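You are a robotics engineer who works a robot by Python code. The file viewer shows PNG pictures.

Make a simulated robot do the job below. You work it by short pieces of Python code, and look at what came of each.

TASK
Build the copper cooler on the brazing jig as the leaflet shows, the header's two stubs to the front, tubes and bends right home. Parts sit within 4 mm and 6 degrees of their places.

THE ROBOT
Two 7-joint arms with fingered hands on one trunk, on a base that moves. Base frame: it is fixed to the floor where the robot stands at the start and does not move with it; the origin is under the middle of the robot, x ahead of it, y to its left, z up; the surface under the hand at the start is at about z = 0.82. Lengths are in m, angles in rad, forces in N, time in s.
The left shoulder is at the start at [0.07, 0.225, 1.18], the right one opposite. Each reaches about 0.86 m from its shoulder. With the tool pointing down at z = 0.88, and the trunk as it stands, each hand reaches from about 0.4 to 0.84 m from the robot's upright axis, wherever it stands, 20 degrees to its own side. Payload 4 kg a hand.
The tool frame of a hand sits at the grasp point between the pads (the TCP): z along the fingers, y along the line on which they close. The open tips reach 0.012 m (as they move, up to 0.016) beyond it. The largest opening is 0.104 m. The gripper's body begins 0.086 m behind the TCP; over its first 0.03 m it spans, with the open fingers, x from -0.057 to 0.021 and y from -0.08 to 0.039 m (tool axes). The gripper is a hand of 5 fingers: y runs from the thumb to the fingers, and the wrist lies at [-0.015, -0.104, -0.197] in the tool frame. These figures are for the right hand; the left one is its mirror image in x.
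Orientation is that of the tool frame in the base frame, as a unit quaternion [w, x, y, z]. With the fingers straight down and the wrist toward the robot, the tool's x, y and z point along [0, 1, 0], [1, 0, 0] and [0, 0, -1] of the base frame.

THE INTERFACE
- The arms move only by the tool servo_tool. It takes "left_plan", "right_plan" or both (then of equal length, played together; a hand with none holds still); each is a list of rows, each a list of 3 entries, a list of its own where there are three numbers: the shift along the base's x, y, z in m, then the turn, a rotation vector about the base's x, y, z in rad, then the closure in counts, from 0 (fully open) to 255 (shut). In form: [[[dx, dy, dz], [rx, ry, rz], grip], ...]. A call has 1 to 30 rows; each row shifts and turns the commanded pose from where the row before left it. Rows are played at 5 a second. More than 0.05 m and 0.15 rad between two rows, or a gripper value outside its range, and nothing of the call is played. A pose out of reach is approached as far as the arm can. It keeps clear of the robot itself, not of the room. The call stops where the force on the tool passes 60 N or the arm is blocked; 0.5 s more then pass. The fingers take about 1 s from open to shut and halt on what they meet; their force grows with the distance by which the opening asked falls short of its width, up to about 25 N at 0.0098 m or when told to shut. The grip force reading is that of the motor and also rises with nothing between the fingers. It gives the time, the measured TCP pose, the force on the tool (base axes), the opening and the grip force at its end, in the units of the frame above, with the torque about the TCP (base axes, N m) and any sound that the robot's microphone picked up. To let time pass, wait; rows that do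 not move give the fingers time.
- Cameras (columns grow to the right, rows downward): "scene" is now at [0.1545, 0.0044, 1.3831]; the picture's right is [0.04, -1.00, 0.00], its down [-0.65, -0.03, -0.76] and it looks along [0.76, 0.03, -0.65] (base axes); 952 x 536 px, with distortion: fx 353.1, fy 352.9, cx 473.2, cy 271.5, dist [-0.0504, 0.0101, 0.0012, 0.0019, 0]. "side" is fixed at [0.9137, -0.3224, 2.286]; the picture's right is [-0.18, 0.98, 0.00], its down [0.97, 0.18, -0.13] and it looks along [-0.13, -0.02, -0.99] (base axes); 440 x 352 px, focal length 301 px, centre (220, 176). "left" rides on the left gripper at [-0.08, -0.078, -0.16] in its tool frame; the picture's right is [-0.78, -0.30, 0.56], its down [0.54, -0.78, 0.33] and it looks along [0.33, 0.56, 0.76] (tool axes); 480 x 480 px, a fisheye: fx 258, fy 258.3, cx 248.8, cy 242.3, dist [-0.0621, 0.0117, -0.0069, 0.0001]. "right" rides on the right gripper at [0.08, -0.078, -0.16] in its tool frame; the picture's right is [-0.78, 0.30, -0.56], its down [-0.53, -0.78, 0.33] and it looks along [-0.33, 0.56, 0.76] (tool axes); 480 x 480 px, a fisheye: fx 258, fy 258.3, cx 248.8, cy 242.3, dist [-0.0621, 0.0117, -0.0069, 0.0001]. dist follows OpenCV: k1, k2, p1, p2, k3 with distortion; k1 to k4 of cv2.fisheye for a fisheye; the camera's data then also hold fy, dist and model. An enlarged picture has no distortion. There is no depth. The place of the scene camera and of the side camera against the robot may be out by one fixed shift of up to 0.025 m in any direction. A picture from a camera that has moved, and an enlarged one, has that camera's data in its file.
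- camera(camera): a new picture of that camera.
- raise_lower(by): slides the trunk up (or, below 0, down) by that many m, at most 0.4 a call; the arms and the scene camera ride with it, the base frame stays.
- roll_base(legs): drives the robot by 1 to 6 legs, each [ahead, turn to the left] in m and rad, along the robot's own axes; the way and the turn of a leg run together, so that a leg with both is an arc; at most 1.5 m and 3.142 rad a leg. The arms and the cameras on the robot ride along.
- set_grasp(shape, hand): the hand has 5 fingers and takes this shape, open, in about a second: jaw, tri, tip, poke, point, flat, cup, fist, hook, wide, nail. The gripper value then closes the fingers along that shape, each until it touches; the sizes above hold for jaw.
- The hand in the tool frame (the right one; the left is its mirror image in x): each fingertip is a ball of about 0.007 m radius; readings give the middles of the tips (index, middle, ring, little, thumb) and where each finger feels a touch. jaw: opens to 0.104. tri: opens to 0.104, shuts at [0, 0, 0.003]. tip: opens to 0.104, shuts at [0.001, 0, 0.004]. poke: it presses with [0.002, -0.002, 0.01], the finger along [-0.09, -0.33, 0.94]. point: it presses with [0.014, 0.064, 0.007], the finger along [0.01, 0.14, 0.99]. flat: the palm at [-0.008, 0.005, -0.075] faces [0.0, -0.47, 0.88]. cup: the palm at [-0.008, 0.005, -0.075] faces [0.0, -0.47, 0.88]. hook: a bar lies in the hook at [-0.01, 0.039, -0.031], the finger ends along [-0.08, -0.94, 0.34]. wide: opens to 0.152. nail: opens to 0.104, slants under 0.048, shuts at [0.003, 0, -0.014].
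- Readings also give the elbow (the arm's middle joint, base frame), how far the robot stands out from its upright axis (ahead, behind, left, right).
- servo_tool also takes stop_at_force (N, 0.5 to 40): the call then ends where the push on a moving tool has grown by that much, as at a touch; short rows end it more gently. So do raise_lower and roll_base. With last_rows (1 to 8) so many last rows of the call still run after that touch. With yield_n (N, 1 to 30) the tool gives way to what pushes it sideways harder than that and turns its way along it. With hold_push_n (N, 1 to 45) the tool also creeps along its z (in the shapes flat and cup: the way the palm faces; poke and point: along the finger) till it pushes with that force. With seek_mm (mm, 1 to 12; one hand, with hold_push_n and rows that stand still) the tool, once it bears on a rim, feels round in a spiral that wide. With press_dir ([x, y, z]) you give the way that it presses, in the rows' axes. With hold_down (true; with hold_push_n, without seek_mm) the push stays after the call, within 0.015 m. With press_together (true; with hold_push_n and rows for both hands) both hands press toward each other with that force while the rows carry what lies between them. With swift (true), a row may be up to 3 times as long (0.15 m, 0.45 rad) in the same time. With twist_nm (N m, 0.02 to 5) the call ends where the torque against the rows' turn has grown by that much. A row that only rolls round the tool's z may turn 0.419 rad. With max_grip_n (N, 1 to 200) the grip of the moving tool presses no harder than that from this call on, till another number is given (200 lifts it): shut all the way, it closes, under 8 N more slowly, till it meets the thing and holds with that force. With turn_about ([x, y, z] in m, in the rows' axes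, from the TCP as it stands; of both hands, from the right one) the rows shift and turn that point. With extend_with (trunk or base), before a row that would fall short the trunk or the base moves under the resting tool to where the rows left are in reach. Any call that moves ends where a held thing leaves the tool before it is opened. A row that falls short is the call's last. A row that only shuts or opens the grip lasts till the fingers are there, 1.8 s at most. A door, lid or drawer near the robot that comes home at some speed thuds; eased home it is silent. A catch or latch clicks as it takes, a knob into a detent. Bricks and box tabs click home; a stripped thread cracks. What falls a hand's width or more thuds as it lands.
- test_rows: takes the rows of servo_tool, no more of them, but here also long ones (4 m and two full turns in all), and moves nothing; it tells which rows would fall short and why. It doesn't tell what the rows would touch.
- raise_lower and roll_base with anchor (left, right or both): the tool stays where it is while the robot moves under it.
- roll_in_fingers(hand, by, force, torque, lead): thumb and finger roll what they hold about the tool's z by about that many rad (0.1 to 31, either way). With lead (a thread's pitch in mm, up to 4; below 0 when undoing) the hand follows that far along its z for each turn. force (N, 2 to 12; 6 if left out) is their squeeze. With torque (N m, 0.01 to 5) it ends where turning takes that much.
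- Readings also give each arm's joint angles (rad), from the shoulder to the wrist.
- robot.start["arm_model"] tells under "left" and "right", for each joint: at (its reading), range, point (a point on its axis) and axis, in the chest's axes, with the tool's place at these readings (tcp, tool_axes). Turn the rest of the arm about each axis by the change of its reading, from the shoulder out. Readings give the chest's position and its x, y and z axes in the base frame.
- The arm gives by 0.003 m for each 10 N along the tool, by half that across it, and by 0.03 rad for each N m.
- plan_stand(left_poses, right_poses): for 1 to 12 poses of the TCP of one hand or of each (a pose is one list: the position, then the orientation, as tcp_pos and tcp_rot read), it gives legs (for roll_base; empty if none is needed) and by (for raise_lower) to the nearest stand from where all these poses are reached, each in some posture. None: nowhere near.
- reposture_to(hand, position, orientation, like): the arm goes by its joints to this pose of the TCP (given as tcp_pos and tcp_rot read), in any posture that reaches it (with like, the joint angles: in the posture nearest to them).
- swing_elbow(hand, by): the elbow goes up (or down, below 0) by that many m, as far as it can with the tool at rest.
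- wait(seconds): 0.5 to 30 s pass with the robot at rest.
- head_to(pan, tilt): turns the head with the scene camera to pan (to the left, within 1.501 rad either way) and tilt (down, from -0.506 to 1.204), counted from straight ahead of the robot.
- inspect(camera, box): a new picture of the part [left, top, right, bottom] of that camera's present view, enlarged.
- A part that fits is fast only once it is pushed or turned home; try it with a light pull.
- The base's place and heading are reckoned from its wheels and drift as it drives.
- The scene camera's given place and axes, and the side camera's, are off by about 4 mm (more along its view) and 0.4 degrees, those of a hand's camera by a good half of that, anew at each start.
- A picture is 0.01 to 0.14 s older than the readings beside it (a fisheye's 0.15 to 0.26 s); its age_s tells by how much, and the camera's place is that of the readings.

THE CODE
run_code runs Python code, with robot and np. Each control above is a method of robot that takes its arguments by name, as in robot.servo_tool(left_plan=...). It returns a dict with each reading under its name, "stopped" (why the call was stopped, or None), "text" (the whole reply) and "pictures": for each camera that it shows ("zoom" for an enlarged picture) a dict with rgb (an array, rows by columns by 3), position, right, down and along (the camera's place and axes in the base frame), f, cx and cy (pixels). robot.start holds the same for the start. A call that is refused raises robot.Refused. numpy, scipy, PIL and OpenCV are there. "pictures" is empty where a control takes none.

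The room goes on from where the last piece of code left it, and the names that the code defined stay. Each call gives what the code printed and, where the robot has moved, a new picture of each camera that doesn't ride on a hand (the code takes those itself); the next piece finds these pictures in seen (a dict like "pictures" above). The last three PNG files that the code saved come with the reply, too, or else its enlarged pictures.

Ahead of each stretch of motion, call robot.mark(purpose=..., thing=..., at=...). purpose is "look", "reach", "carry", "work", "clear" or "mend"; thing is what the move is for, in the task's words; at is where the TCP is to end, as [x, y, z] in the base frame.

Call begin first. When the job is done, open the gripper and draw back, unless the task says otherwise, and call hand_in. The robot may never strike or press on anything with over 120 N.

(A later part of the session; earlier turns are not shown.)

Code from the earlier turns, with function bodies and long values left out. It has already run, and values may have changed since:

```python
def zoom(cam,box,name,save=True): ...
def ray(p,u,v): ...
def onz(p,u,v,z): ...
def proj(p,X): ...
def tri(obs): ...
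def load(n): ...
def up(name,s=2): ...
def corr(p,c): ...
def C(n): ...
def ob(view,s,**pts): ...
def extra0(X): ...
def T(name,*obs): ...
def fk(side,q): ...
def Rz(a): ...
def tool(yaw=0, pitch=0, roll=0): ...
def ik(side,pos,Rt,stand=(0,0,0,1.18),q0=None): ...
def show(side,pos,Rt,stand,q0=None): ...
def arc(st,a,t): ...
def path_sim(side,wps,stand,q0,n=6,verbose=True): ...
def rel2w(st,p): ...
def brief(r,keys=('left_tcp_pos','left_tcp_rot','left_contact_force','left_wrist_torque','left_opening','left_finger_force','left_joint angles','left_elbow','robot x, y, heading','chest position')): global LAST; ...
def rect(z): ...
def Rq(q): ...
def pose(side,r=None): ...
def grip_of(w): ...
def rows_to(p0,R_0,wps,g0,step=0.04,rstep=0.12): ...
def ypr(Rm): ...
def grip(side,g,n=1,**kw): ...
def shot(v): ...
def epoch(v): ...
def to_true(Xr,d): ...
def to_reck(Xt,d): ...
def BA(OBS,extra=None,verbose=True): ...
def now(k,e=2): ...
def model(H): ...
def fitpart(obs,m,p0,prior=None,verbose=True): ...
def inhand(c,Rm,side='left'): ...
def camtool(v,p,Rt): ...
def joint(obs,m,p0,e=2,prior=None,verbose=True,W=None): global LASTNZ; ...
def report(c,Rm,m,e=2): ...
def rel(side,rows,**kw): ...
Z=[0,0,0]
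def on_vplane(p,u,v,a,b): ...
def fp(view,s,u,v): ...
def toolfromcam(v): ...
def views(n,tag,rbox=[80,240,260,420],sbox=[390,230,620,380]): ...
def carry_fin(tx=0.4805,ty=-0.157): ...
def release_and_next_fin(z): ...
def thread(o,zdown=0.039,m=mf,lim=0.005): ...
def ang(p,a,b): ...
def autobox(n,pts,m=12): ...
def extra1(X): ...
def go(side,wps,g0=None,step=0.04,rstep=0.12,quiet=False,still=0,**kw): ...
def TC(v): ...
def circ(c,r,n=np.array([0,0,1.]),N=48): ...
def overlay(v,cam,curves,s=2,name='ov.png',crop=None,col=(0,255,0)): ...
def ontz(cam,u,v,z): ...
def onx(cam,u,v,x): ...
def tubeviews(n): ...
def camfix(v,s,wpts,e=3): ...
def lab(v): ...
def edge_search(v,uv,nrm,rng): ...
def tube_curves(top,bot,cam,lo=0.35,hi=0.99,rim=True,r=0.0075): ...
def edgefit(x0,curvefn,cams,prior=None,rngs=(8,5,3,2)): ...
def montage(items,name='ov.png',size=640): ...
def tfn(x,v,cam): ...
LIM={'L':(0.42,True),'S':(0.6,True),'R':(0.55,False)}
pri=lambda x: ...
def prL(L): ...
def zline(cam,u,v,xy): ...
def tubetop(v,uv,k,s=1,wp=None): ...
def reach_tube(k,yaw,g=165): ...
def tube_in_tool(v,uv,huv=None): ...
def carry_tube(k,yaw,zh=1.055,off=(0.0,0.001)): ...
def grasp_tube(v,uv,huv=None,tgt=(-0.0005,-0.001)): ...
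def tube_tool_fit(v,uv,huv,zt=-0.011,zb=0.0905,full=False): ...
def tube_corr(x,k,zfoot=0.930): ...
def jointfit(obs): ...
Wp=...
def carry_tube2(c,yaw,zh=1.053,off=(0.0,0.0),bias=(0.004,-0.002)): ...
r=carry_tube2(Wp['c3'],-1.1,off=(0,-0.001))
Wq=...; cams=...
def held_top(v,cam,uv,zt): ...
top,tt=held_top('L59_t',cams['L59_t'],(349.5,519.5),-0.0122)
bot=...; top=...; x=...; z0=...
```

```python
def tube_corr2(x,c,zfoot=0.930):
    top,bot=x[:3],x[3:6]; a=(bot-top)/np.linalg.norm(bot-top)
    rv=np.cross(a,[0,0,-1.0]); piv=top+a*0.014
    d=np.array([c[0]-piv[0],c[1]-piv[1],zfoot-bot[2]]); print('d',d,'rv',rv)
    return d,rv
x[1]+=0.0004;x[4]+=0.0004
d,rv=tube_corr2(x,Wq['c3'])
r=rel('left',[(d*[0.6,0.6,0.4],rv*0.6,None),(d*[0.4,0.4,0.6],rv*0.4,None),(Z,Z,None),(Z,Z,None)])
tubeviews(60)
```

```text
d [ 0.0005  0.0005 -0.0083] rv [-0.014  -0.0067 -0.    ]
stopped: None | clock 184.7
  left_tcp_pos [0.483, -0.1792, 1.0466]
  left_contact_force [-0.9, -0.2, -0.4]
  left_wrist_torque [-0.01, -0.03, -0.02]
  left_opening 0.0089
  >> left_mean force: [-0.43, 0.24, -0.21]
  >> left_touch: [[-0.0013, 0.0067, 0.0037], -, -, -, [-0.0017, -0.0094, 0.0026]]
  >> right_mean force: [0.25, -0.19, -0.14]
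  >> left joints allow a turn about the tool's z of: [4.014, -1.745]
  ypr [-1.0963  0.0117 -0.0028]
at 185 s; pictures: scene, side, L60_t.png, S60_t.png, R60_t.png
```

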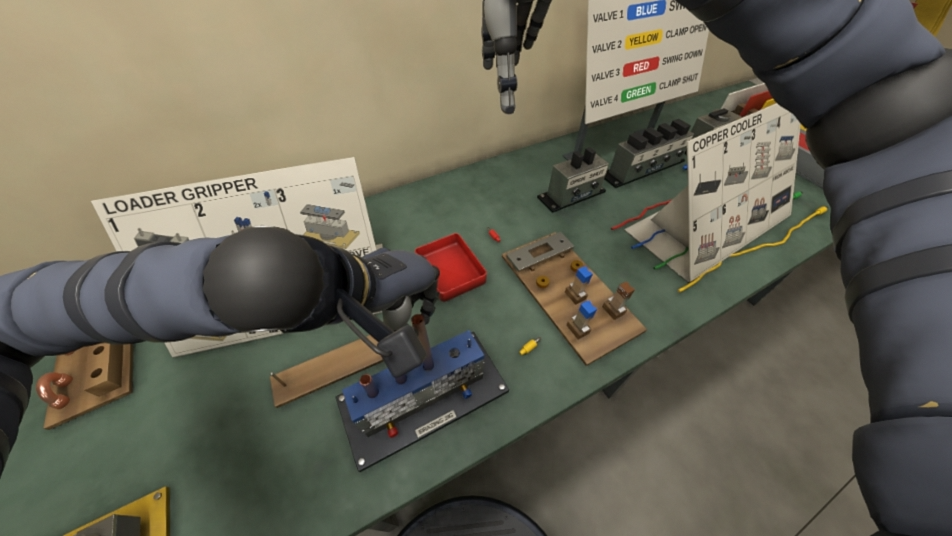

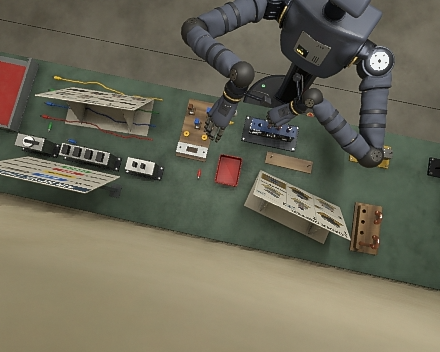

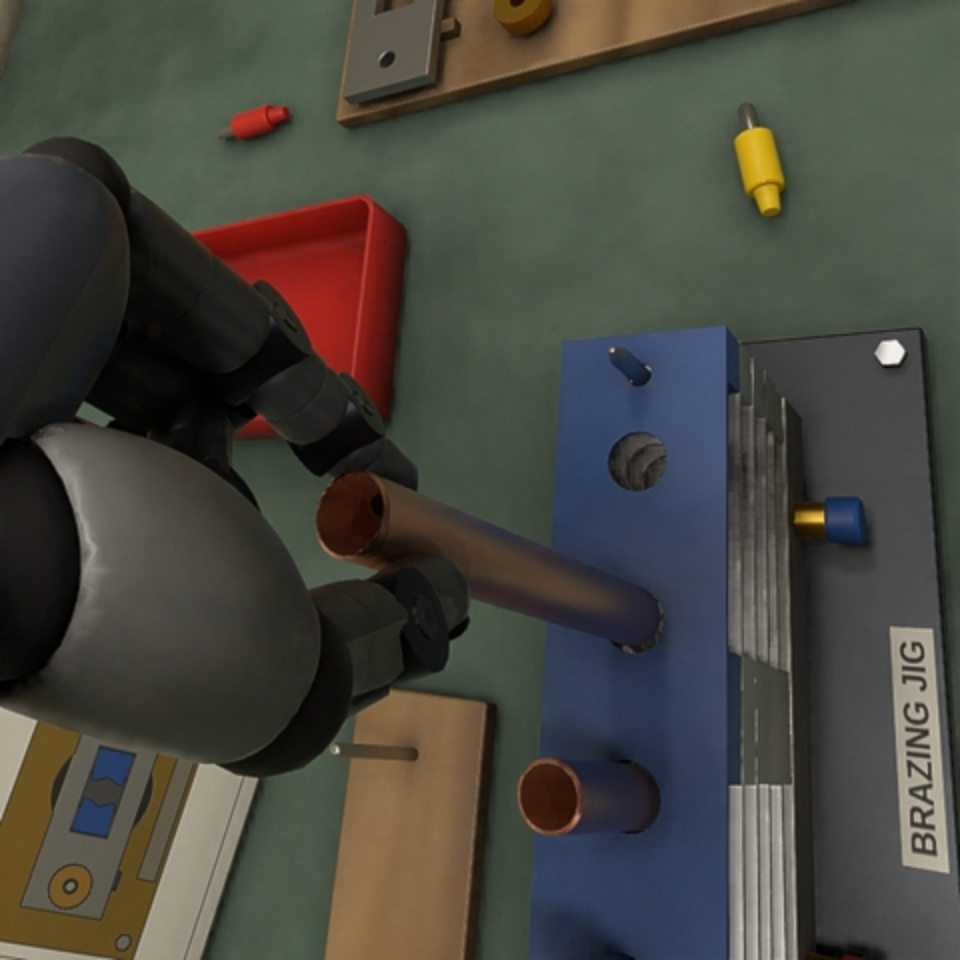

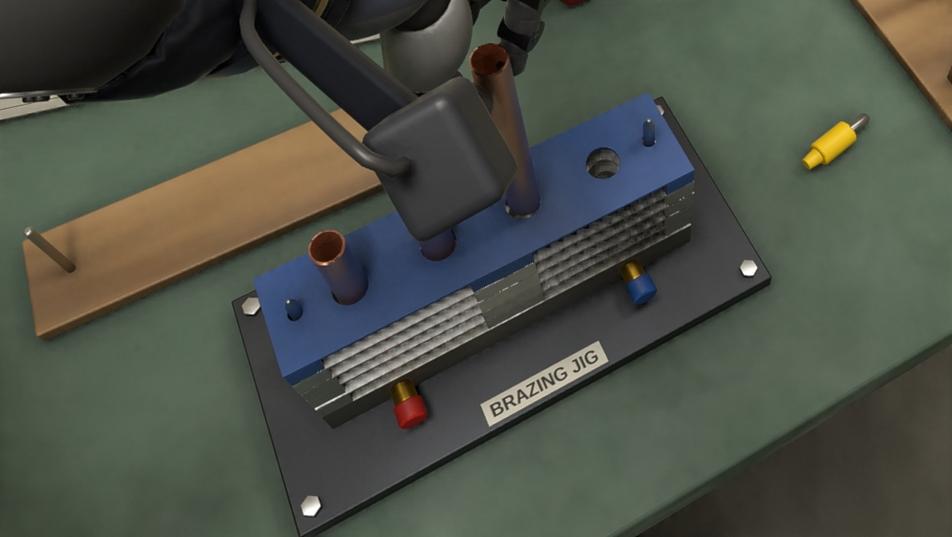

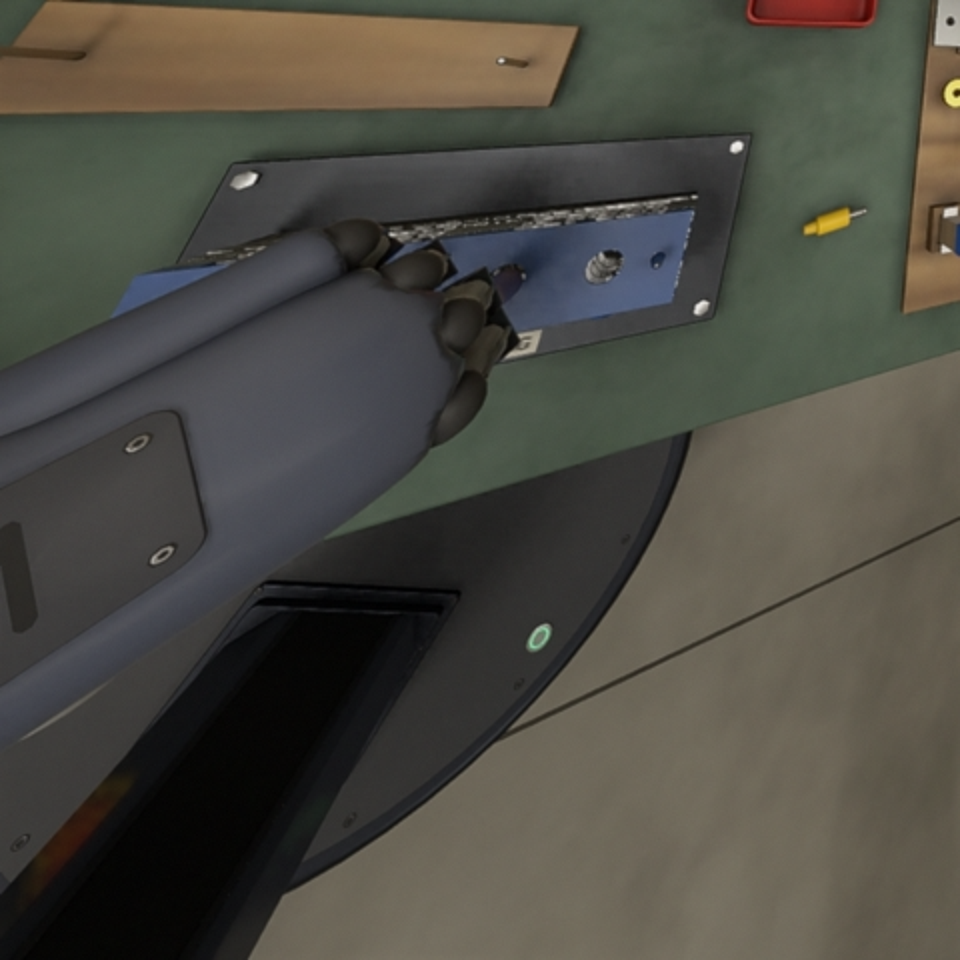

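```python
p,Rt=pose('left')
robot.mark(purpose='work',thing='tube',at=[p[0],p[1],0.959])
rows=[([0,0.0005,-0.002],Z,None)]+[([0,0,-0.004],Z,None)]*2+[([0,0,-0.005],Z,None)]*15+[([0,0,-0.0025],Z,None)]*3
r=rel('left',rows,stop_at_force=6)
print(r.get('left_touch'))
tubeviews(61)
```

```text
stopped: stopped in row 15 (left hand): the force on the tool changed by as much as was asked; the commanded pose now lies on the row's line, as far along as the tool got | clock 188.2
  left_tcp_pos [0.4837, -0.178, 0.9872]
  left_contact_force [0.5, 0.9, 0.2]
  left_wrist_torque [-0.01, -0.03, 0.02]
  left_opening 0.0084
  >> left_touch: [[-0.0007, 0.0063, 0.0042], -, -, -, [0.0004, -0.0086, 0.0032]]
  >> left joints allow a turn about the tool's z of: [4.014, -1.745]
  >> stopped in row 15 (left hand): the force on the tool changed by as much as was asked; the commanded pose now lies on the row's line, as far along as the tool got
  ypr [-1.0944  0.0121 -0.0009]
[[-0.0007, 0.0063, 0.0042], None, None, None, [0.0004, -0.0086, 0.0032]]
at 188 s; pictures: scene, side, L61_t.png, S61_t.png, R61_t.png
```

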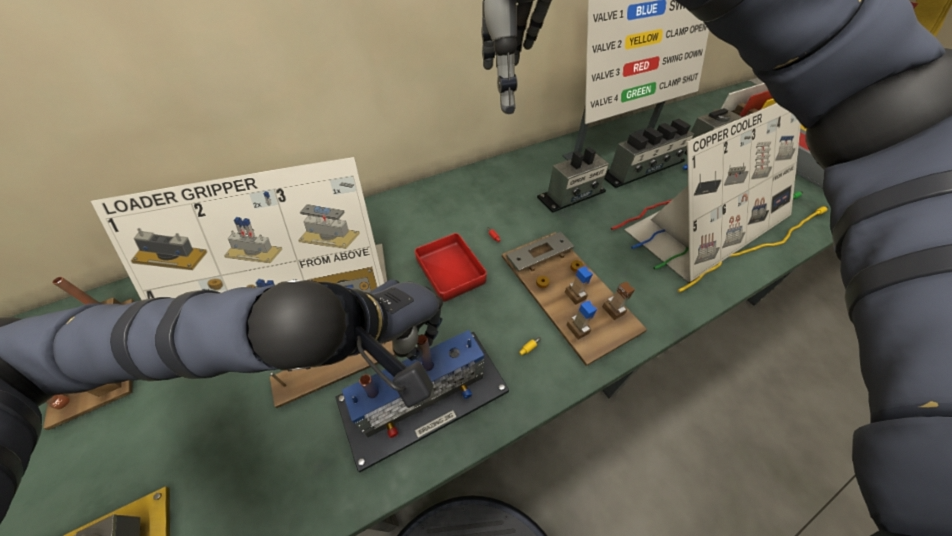

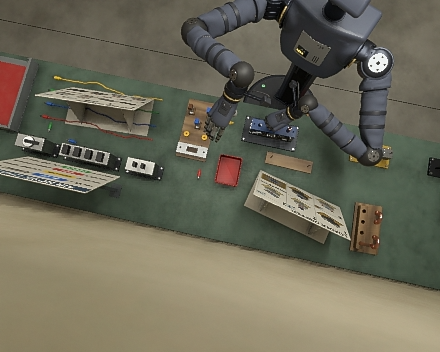

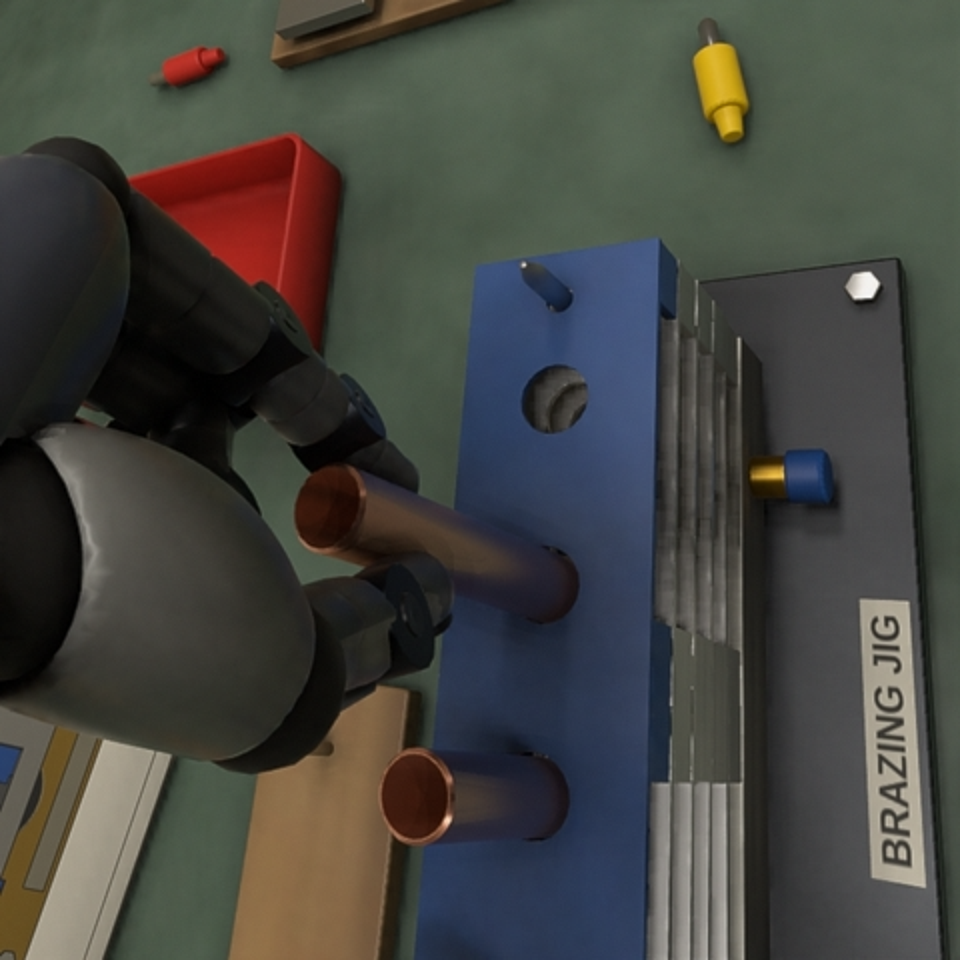

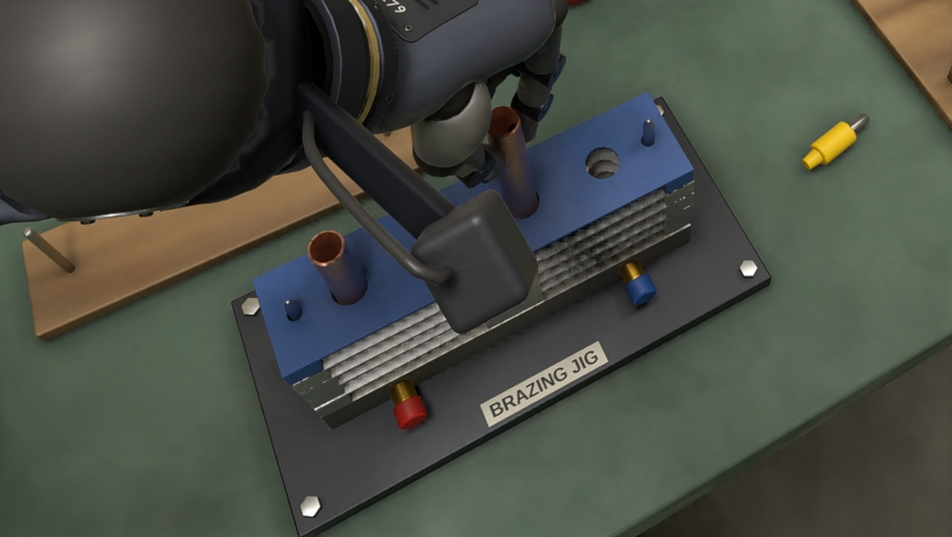

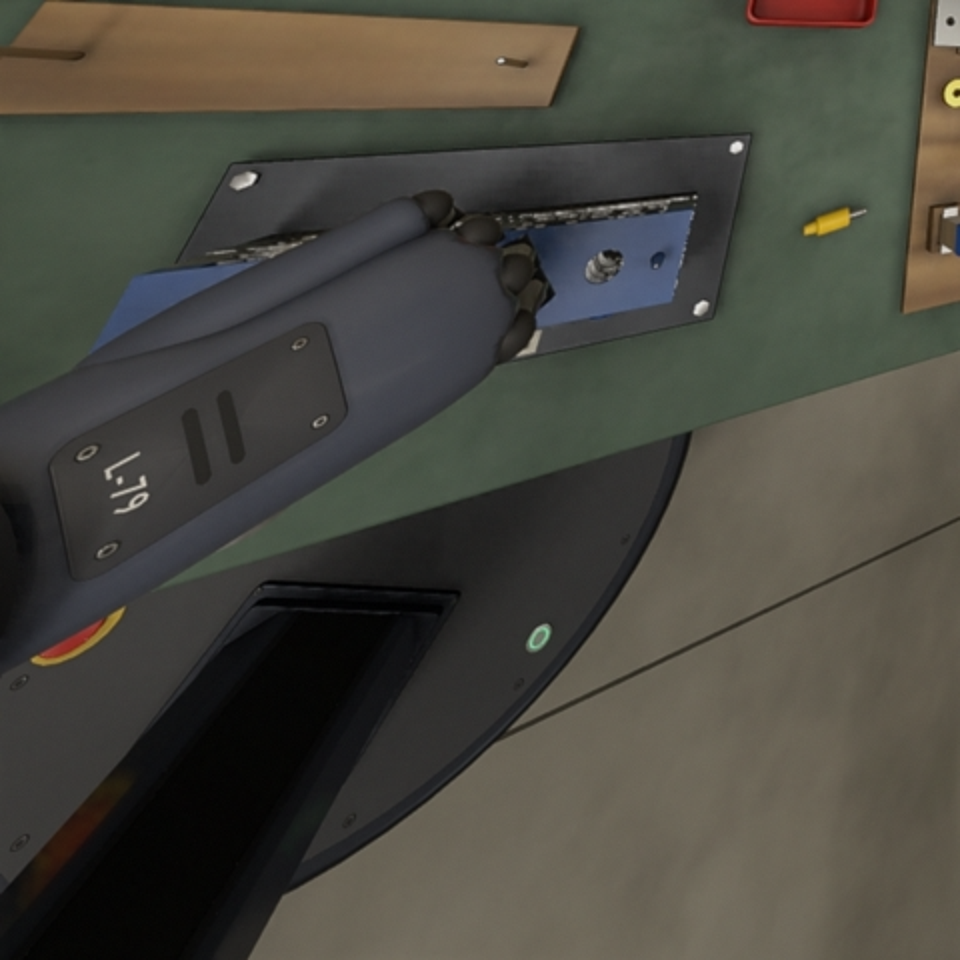

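```python
cams,Wq=jointfit({'L61_t':(2,{'c4':(555,398.5),'cFR':(659,238),'cBR':(476,266),'tipR':(524,265),'bFR':(862.5,287)}),
 'S61_t':(1,{'c4':(602.3,163),'cBL':(253,278),'cFL':(281.5,376),'cFR':(692.5,170),'cBR':(647,93),'tipL':(288.5,299.5),'tipR':(648.5,120),'bFL':(310.5,506),'bFR':(748.3,268.5),'bBL':(250.5,305.5)})})
t,e=tri([(cams['L61_t'],330/2,508/2),(cams['S61_t'],504.5,123)]); print(t,e)
for z in (1.0,1.005,1.01): print(onz(cams['L61_t'],165,254,z),onz(cams['S61_t'],504.5,123,z))
x=edgefit(np.r_[t],lambda x,v_,cam:[circ(x[:3],0.0079,N=40)],{'L61_t':cams['L61_t']},rngs=(2,1.5)); print(x)
print(Wq['c3'], onz(cams['L61_t'],543/2,584/2,0.926))
zoom('left',[220,255,300,310],'L61_z',False);up('L61_z')
```

```text
plate shift [0.0004 0.0009 0.0007] rms 0.4818275942388992
[ 0.4767 -0.1752  1.0109] [0.0005, 0.0005]
[ 0.4851 -0.1773  1.    ] [ 0.4823 -0.1769  1.    ]
[ 0.4814 -0.1762  1.005 ] [ 0.4796 -0.1763  1.005 ]
[ 0.4776 -0.1751  1.01  ] [ 0.4769 -0.1757  1.01  ]
 edge fit median |r| 0.20
[ 0.4816 -0.1764  1.0042]
[ 0.4781 -0.1756  0.926 ] [ 0.4783 -0.1758  0.926 ]
at 188 s; pictures: L61_z.png
```

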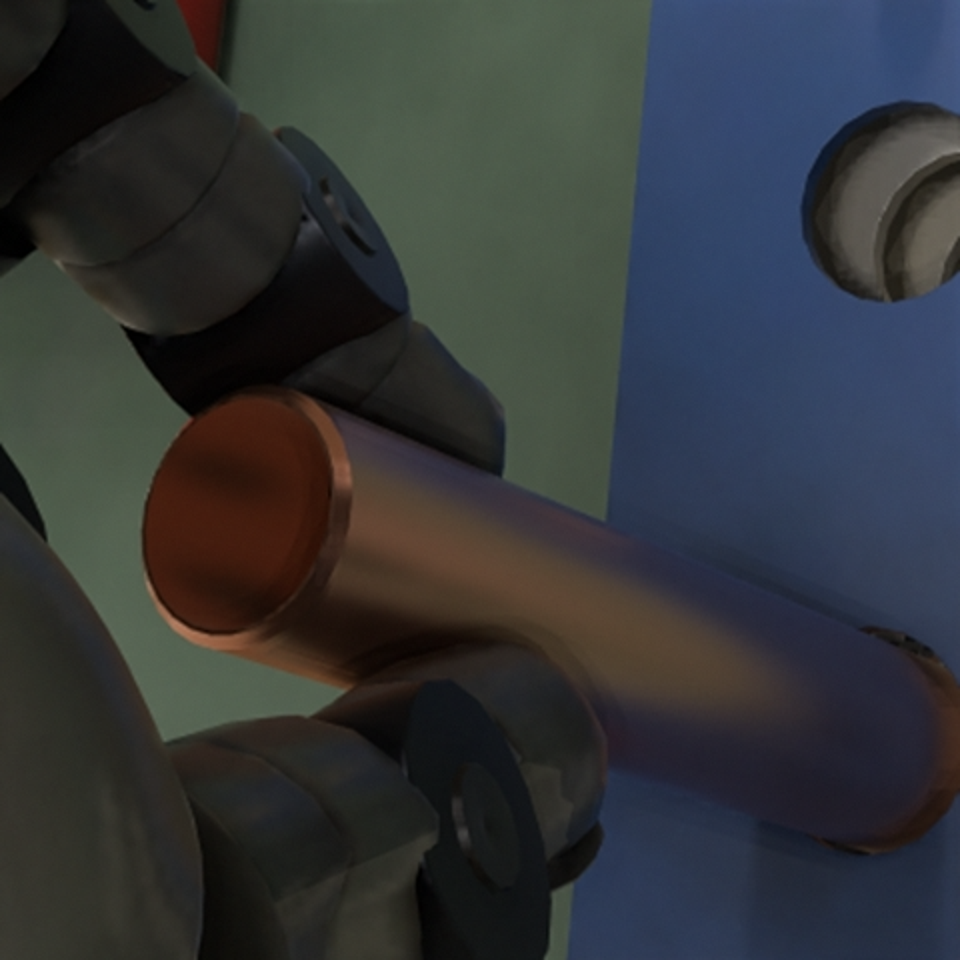

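```python
def tool_in_world(v,cam):
    tc=TC(v); A=np.array([tc['right'],tc['down'],tc['along']]).T; B=np.array([cam['right'],cam['down'],cam['along']]).T
    Rw=B@A.T; pw=np.array(cam['position'])-Rw@np.array(tc['position']); return pw,Rw
pw,Rw=tool_in_world('L61_t',cams['L61_t']); print(pw,ypr(Rw),pose('left')[0])
tc=TC('L61_t')
for z in (-0.012,-0.015,-0.018,-0.021): t=onz(tc,165,254,z); print(t,pw+Rw@t)
print('pinch',pw+Rw@np.array([-0.0002,-0.0011,0.0037]))
def side_curves(x,v,cam):
    top=x[:3]; low=np.array([x[3],x[4],0.926]); a=(low-top)
    return tube_curves(top,low,cam,0.55,0.95,True,r=0.0079)
for z0 in (1.003,1.006,1.009):
    top=onz(cams['L61_t'],165,254,z0)
    x=edgefit(np.r_[top,0.4781,-0.1756],side_curves,{'L61_t':cams['L61_t']},prior=lambda x:np.array([(x[2]-z0)/0.0002]*4),rngs=(3,2,1.5)); print(x)
montage([('L61_t',cams['L61_t'],side_curves(x,'L61_t',cams['L61_t'])+[circ(Wq['c3'],0.00875)]),('S61_t',cams['S61_t'],side_curves(x,'S61_t',cams['S61_t'])+[circ(Wq['c3'],0.00875)])],size=800)
```

```text
[ 0.4819 -0.1769  0.9872] [-1.0946  0.0145 -0.0033] [ 0.4837 -0.178   0.9872]
[ 0.0031  0.0025 -0.012 ] [ 0.4857 -0.1775  0.9992]
[ 0.0014  0.0009 -0.015 ] [ 0.4835 -0.1769  1.0022]
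[-0.0003 -0.0007 -0.018 ] [ 0.4813 -0.1762  1.0051]
[-0.002  -0.0023 -0.021 ] [ 0.479  -0.1755  1.0081]
pinch [ 0.4812 -0.1761  0.9834]
 edge fit median |r| 0.07
[ 0.4823 -0.1766  1.003   0.4844 -0.1774]
 edge fit median |r| 0.07
[ 0.4802 -0.1758  1.006   0.4783 -0.1761]
 edge fit median |r| 0.09
[ 0.4779 -0.1752  1.009   0.475  -0.1752]
at 188 s; pictures: ov.png
```

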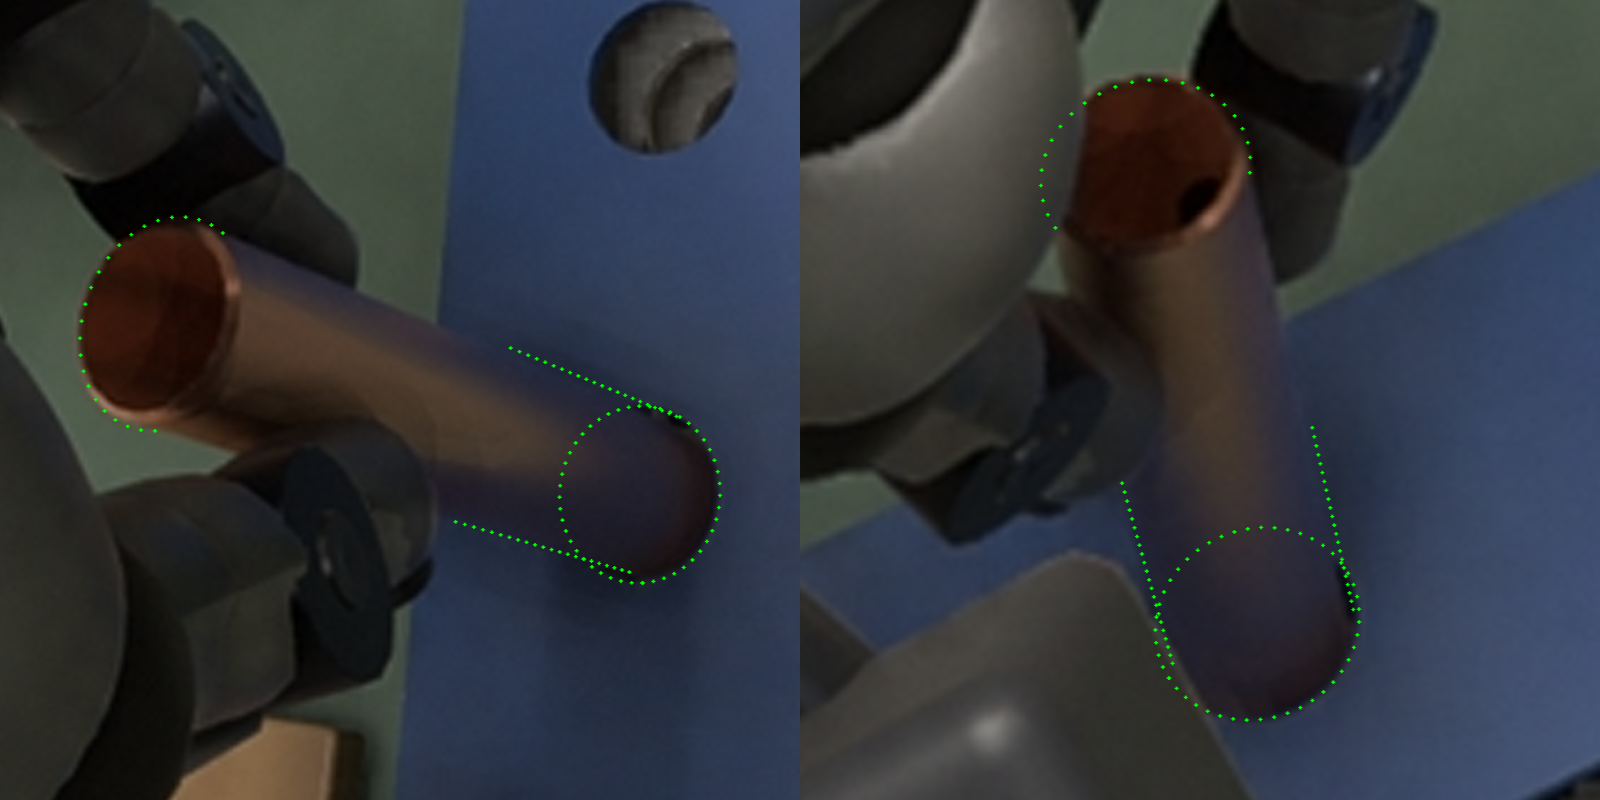

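```python
rows=[([-0.0014,0.0002,0.0005],Z,None),([-0.0013,0.0002,-0.0005],Z,None),([0,0,-0.003],Z,None)]+[([0,0,-0.005],Z,None)]*5+[([0,0,-0.0025],Z,None)]*3
r=rel('left',rows,stop_at_force=6)
print(r.get('left_touch'))
tubeviews(62)
```

```text
stopped: stopped in row 11 (left hand): the force on the tool changed by as much as was asked; the commanded pose now lies on the row's line, as far along as the tool got | clock 191.2
  left_tcp_pos [0.4802, -0.1797, 0.9548]
  left_contact_force [0.5, 1.1, 1.5]
  left_wrist_torque [-0.05, -0.02, -0.01]
  left_opening 0.0082
  >> left_touch: [[-0.002, 0.0072, 0.0038], -, -, -, [-0.0007, -0.0085, 0.0026]]
  >> left joints allow a turn about the tool's z of: [4.014, -1.745]
  >> stopped in row 11 (left hand): the force on the tool changed by as much as was asked; the commanded pose now lies on the row's line, as far along as the tool got
  ypr [-1.0944  0.0121 -0.0009]
[[-0.002, 0.0072, 0.0038], None, None, None, [-0.0007, -0.0085, 0.0026]]
at 191 s; pictures: scene, side, L62_t.png, S62_t.png, R62_t.png
```

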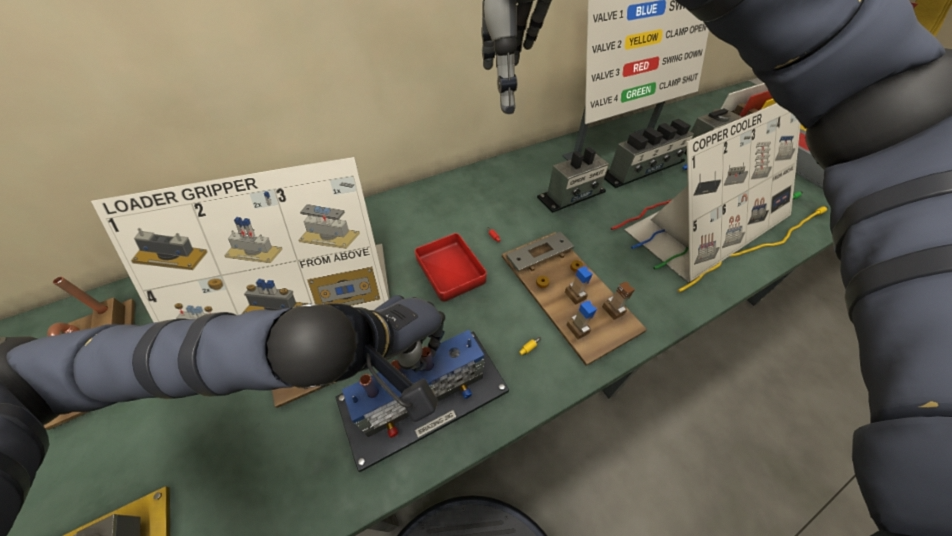

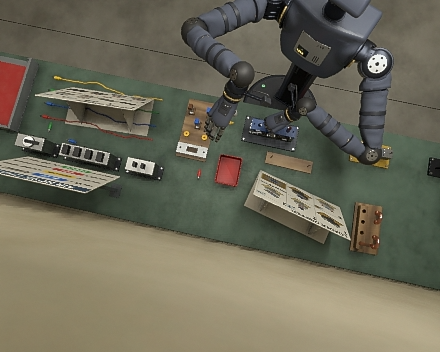

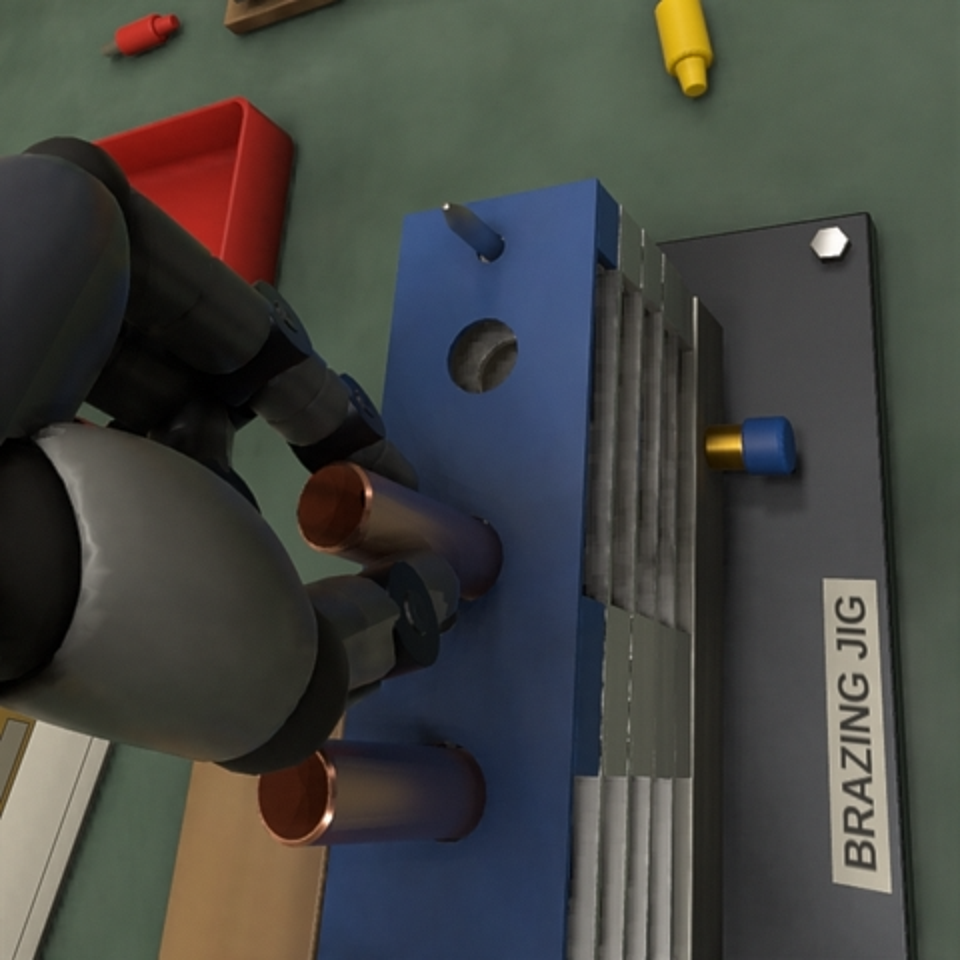

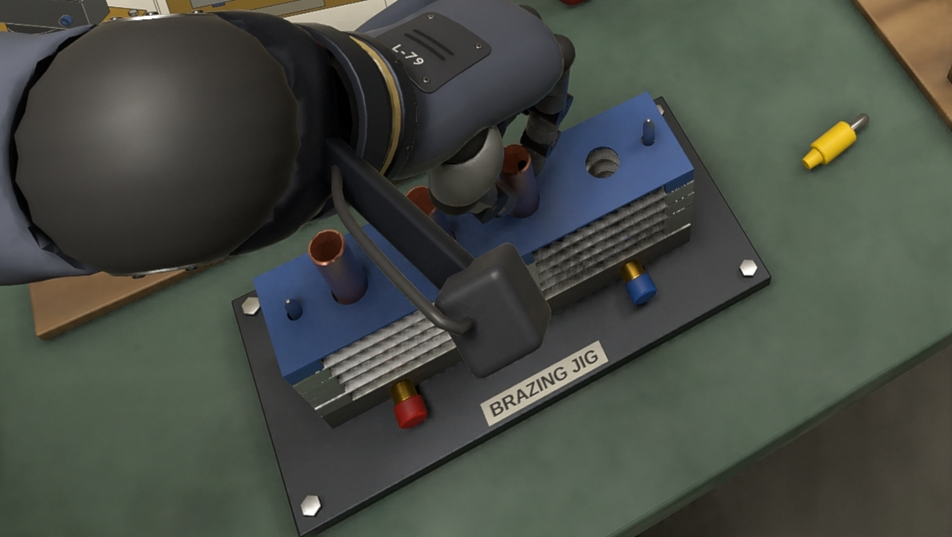

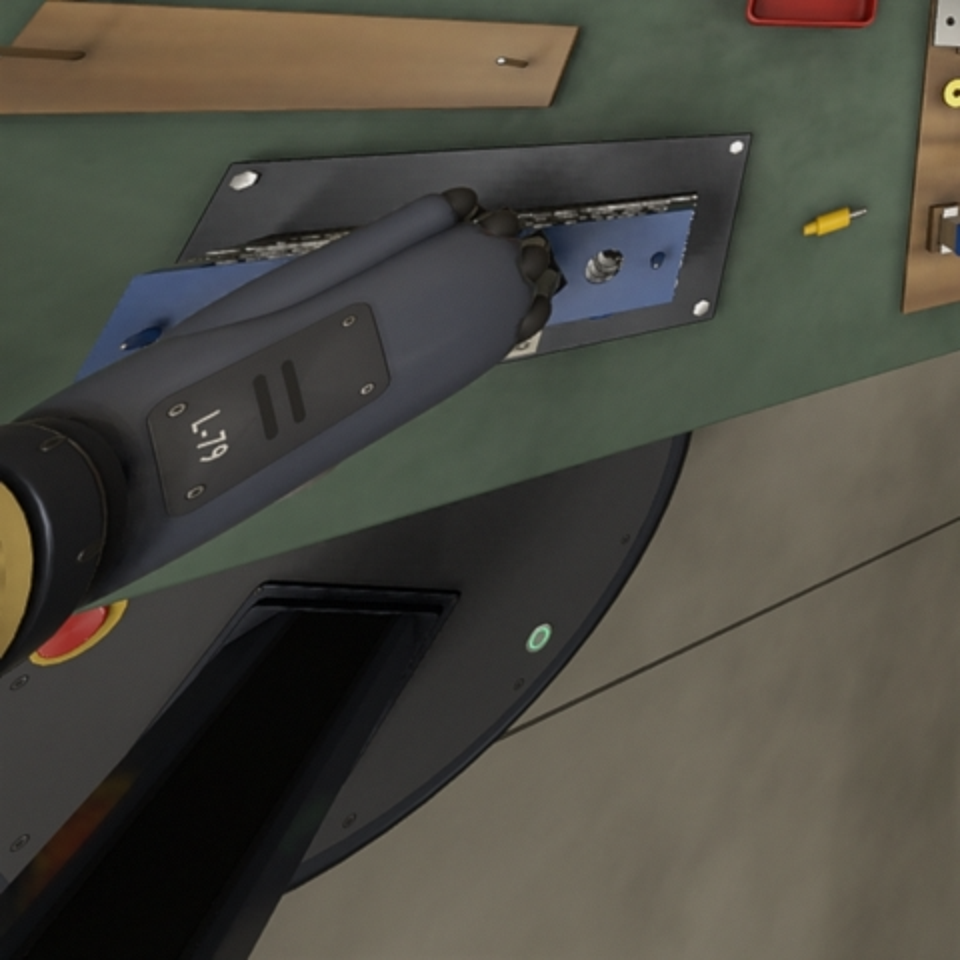

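```python
p,Rt=pose('left')
for yaw in (-0.4,-0.25,-0.1,0.0):
    wps=[([p[0],p[1],0.995],None,190,0.3),([0.62,0.05,1.035],tool(-0.7),165,0.3),([0.885,0.31,1.02],tool(yaw),165,0.3),([0.923,0.34,0.985],tool(yaw),165,0.3),([0.923,0.34,0.949],tool(yaw),165,0.3),([0.923,0.34,0.996],tool(yaw),165,0.3)]
    rows=rows_to(p,Rt,wps,190,0.3,1.0)
    rr=robot.test_rows(left_plan=rows); print(yaw,len(rows),rr['text'][:400])
```

```text
-0.4 7 every row is in reach
left fingertips at the last pose, as now bent (base frame): [[0.931, 0.336, 0.992], [0.924, 0.35, 1.055], [0.929, 0.367, 1.061], [0.933, 0.378, 1.066], [0.911, 0.346, 0.994]]
-0.25 7 every row is in reach
left fingertips at the last pose, as now bent (base frame): [[0.932, 0.338, 0.992], [0.923, 0.35, 1.055], [0.925, 0.367, 1.061], [0.927, 0.379, 1.066], [0.91, 0.344, 0.994]]
-0.1 7 every row is in reach
left fingertips at the last pose, as now bent (base frame): [[0.933, 0.339, 0.992], [0.922, 0.35, 1.055], [0.922, 0.367, 1.061], [0.922, 0.379, 1.066], [0.91, 0.342, 0.994]]
0.0 7 every row is in reach
left fingertips at the last pose, as now bent (base frame): [[0.933, 0.34, 0.992], [0.921, 0.35, 1.055], [0.919, 0.367, 1.061], [0.918, 0.379, 1.066], [0.91, 0.341, 0.994]]
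at 191 s; pictures: scene, side
```

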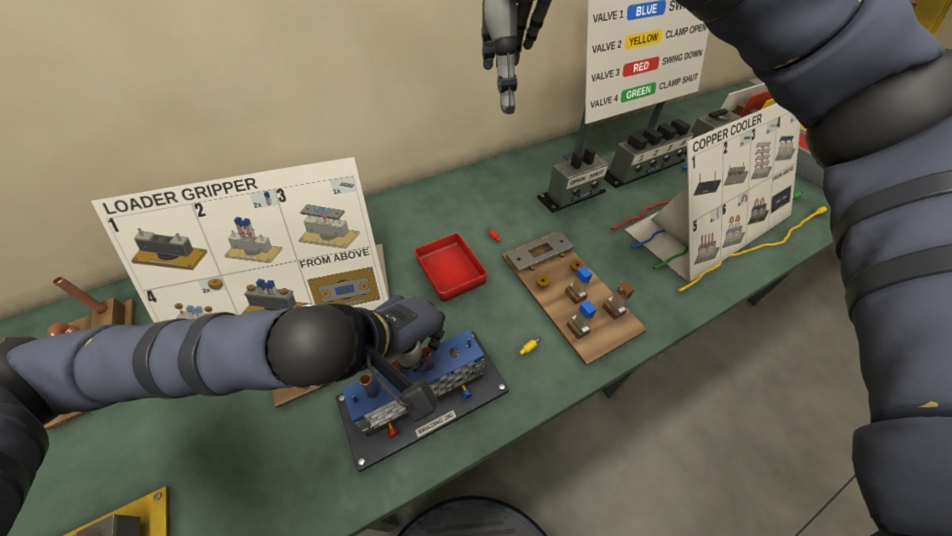

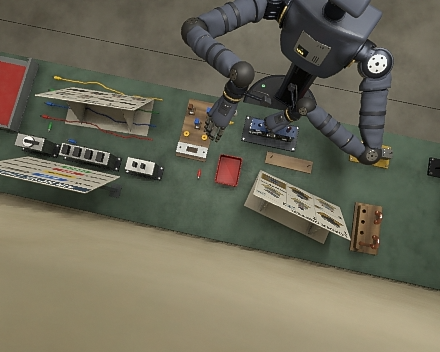

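```python
p,Rt=pose('left')
robot.mark(purpose='clear',thing='tube',at=[p[0],p[1],0.995])
r=rel('left',[(Z,Z,193),([0,0,0.017],Z,190),([0,0,0.023],Z,188)])
zoom('left',[170,170,370,370],'L63_t',False)
p,Rt=pose('left'); y0=ypr(Rt)[0]; yaw=-0.2; t=np.array([0.9225,0.3395,0.985]); g=165
robot.mark(purpose='reach',thing='tube',at=[t[0],t[1],0.95])
r=go('left',[([p[0]+0.03,p[1]+0.015,1.015],tool(y0+0.03),g),([0.60,0.05,1.035],tool(0.7*y0+0.3*yaw),g,0.045),([t[0]-0.04,t[1]-0.025,1.02],tool(yaw),g,0.045),(t,tool(yaw),g,0.02)],still=2,rstep=0.14)
zoom('left',[170,170,370,370],'L64_t',False);up('L64_t')
zoom('scene',[310,300,520,470],'S64_t')
zoom('right',[0,300,130,430],'R64_t',False);up('R64_t')
```

```text
stopped: None | clock 193.1
  left_tcp_pos [0.4805, -0.1782, 0.9945]
  left_contact_force [-0.9, 0.8, -0.1]
  left_wrist_torque [-0.01, 0.05, 0.0]
  left_opening 0.0265
  >> left joints allow a turn about the tool's z of: [4.014, -1.745]
  ypr [-1.0944  0.0121 -0.0009]
stopped: None | clock 197.6
  left_tcp_pos [0.9218, 0.3406, 0.9848]
  left_contact_force [0.1, -0.1, 0.2]
  left_wrist_torque [0.0, -0.01, 0.02]
  left_opening 0.0326
  left_finger_force 0.1
  left_joint angles [1.122, 1.215, -1.089, 0.827, 1.585, -0.883, -0.276]
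  left_elbow [0.5151, 0.353, 1.2022]
  chest position [0.1265, -0.0552, 1.2519]
  >> left_mean force: [0.66, 0.22, -0.39]
  >> right_mean force: [-0.01, -0.43, 0.08]
  >> left joints allow a turn about the tool's z of: [0.349, -1.745]
  ypr [-0.2026  0.0015 -0.0013]
at 198 s; pictures: scene, side, L64_t.png, S64_t.png, R64_t.png
```

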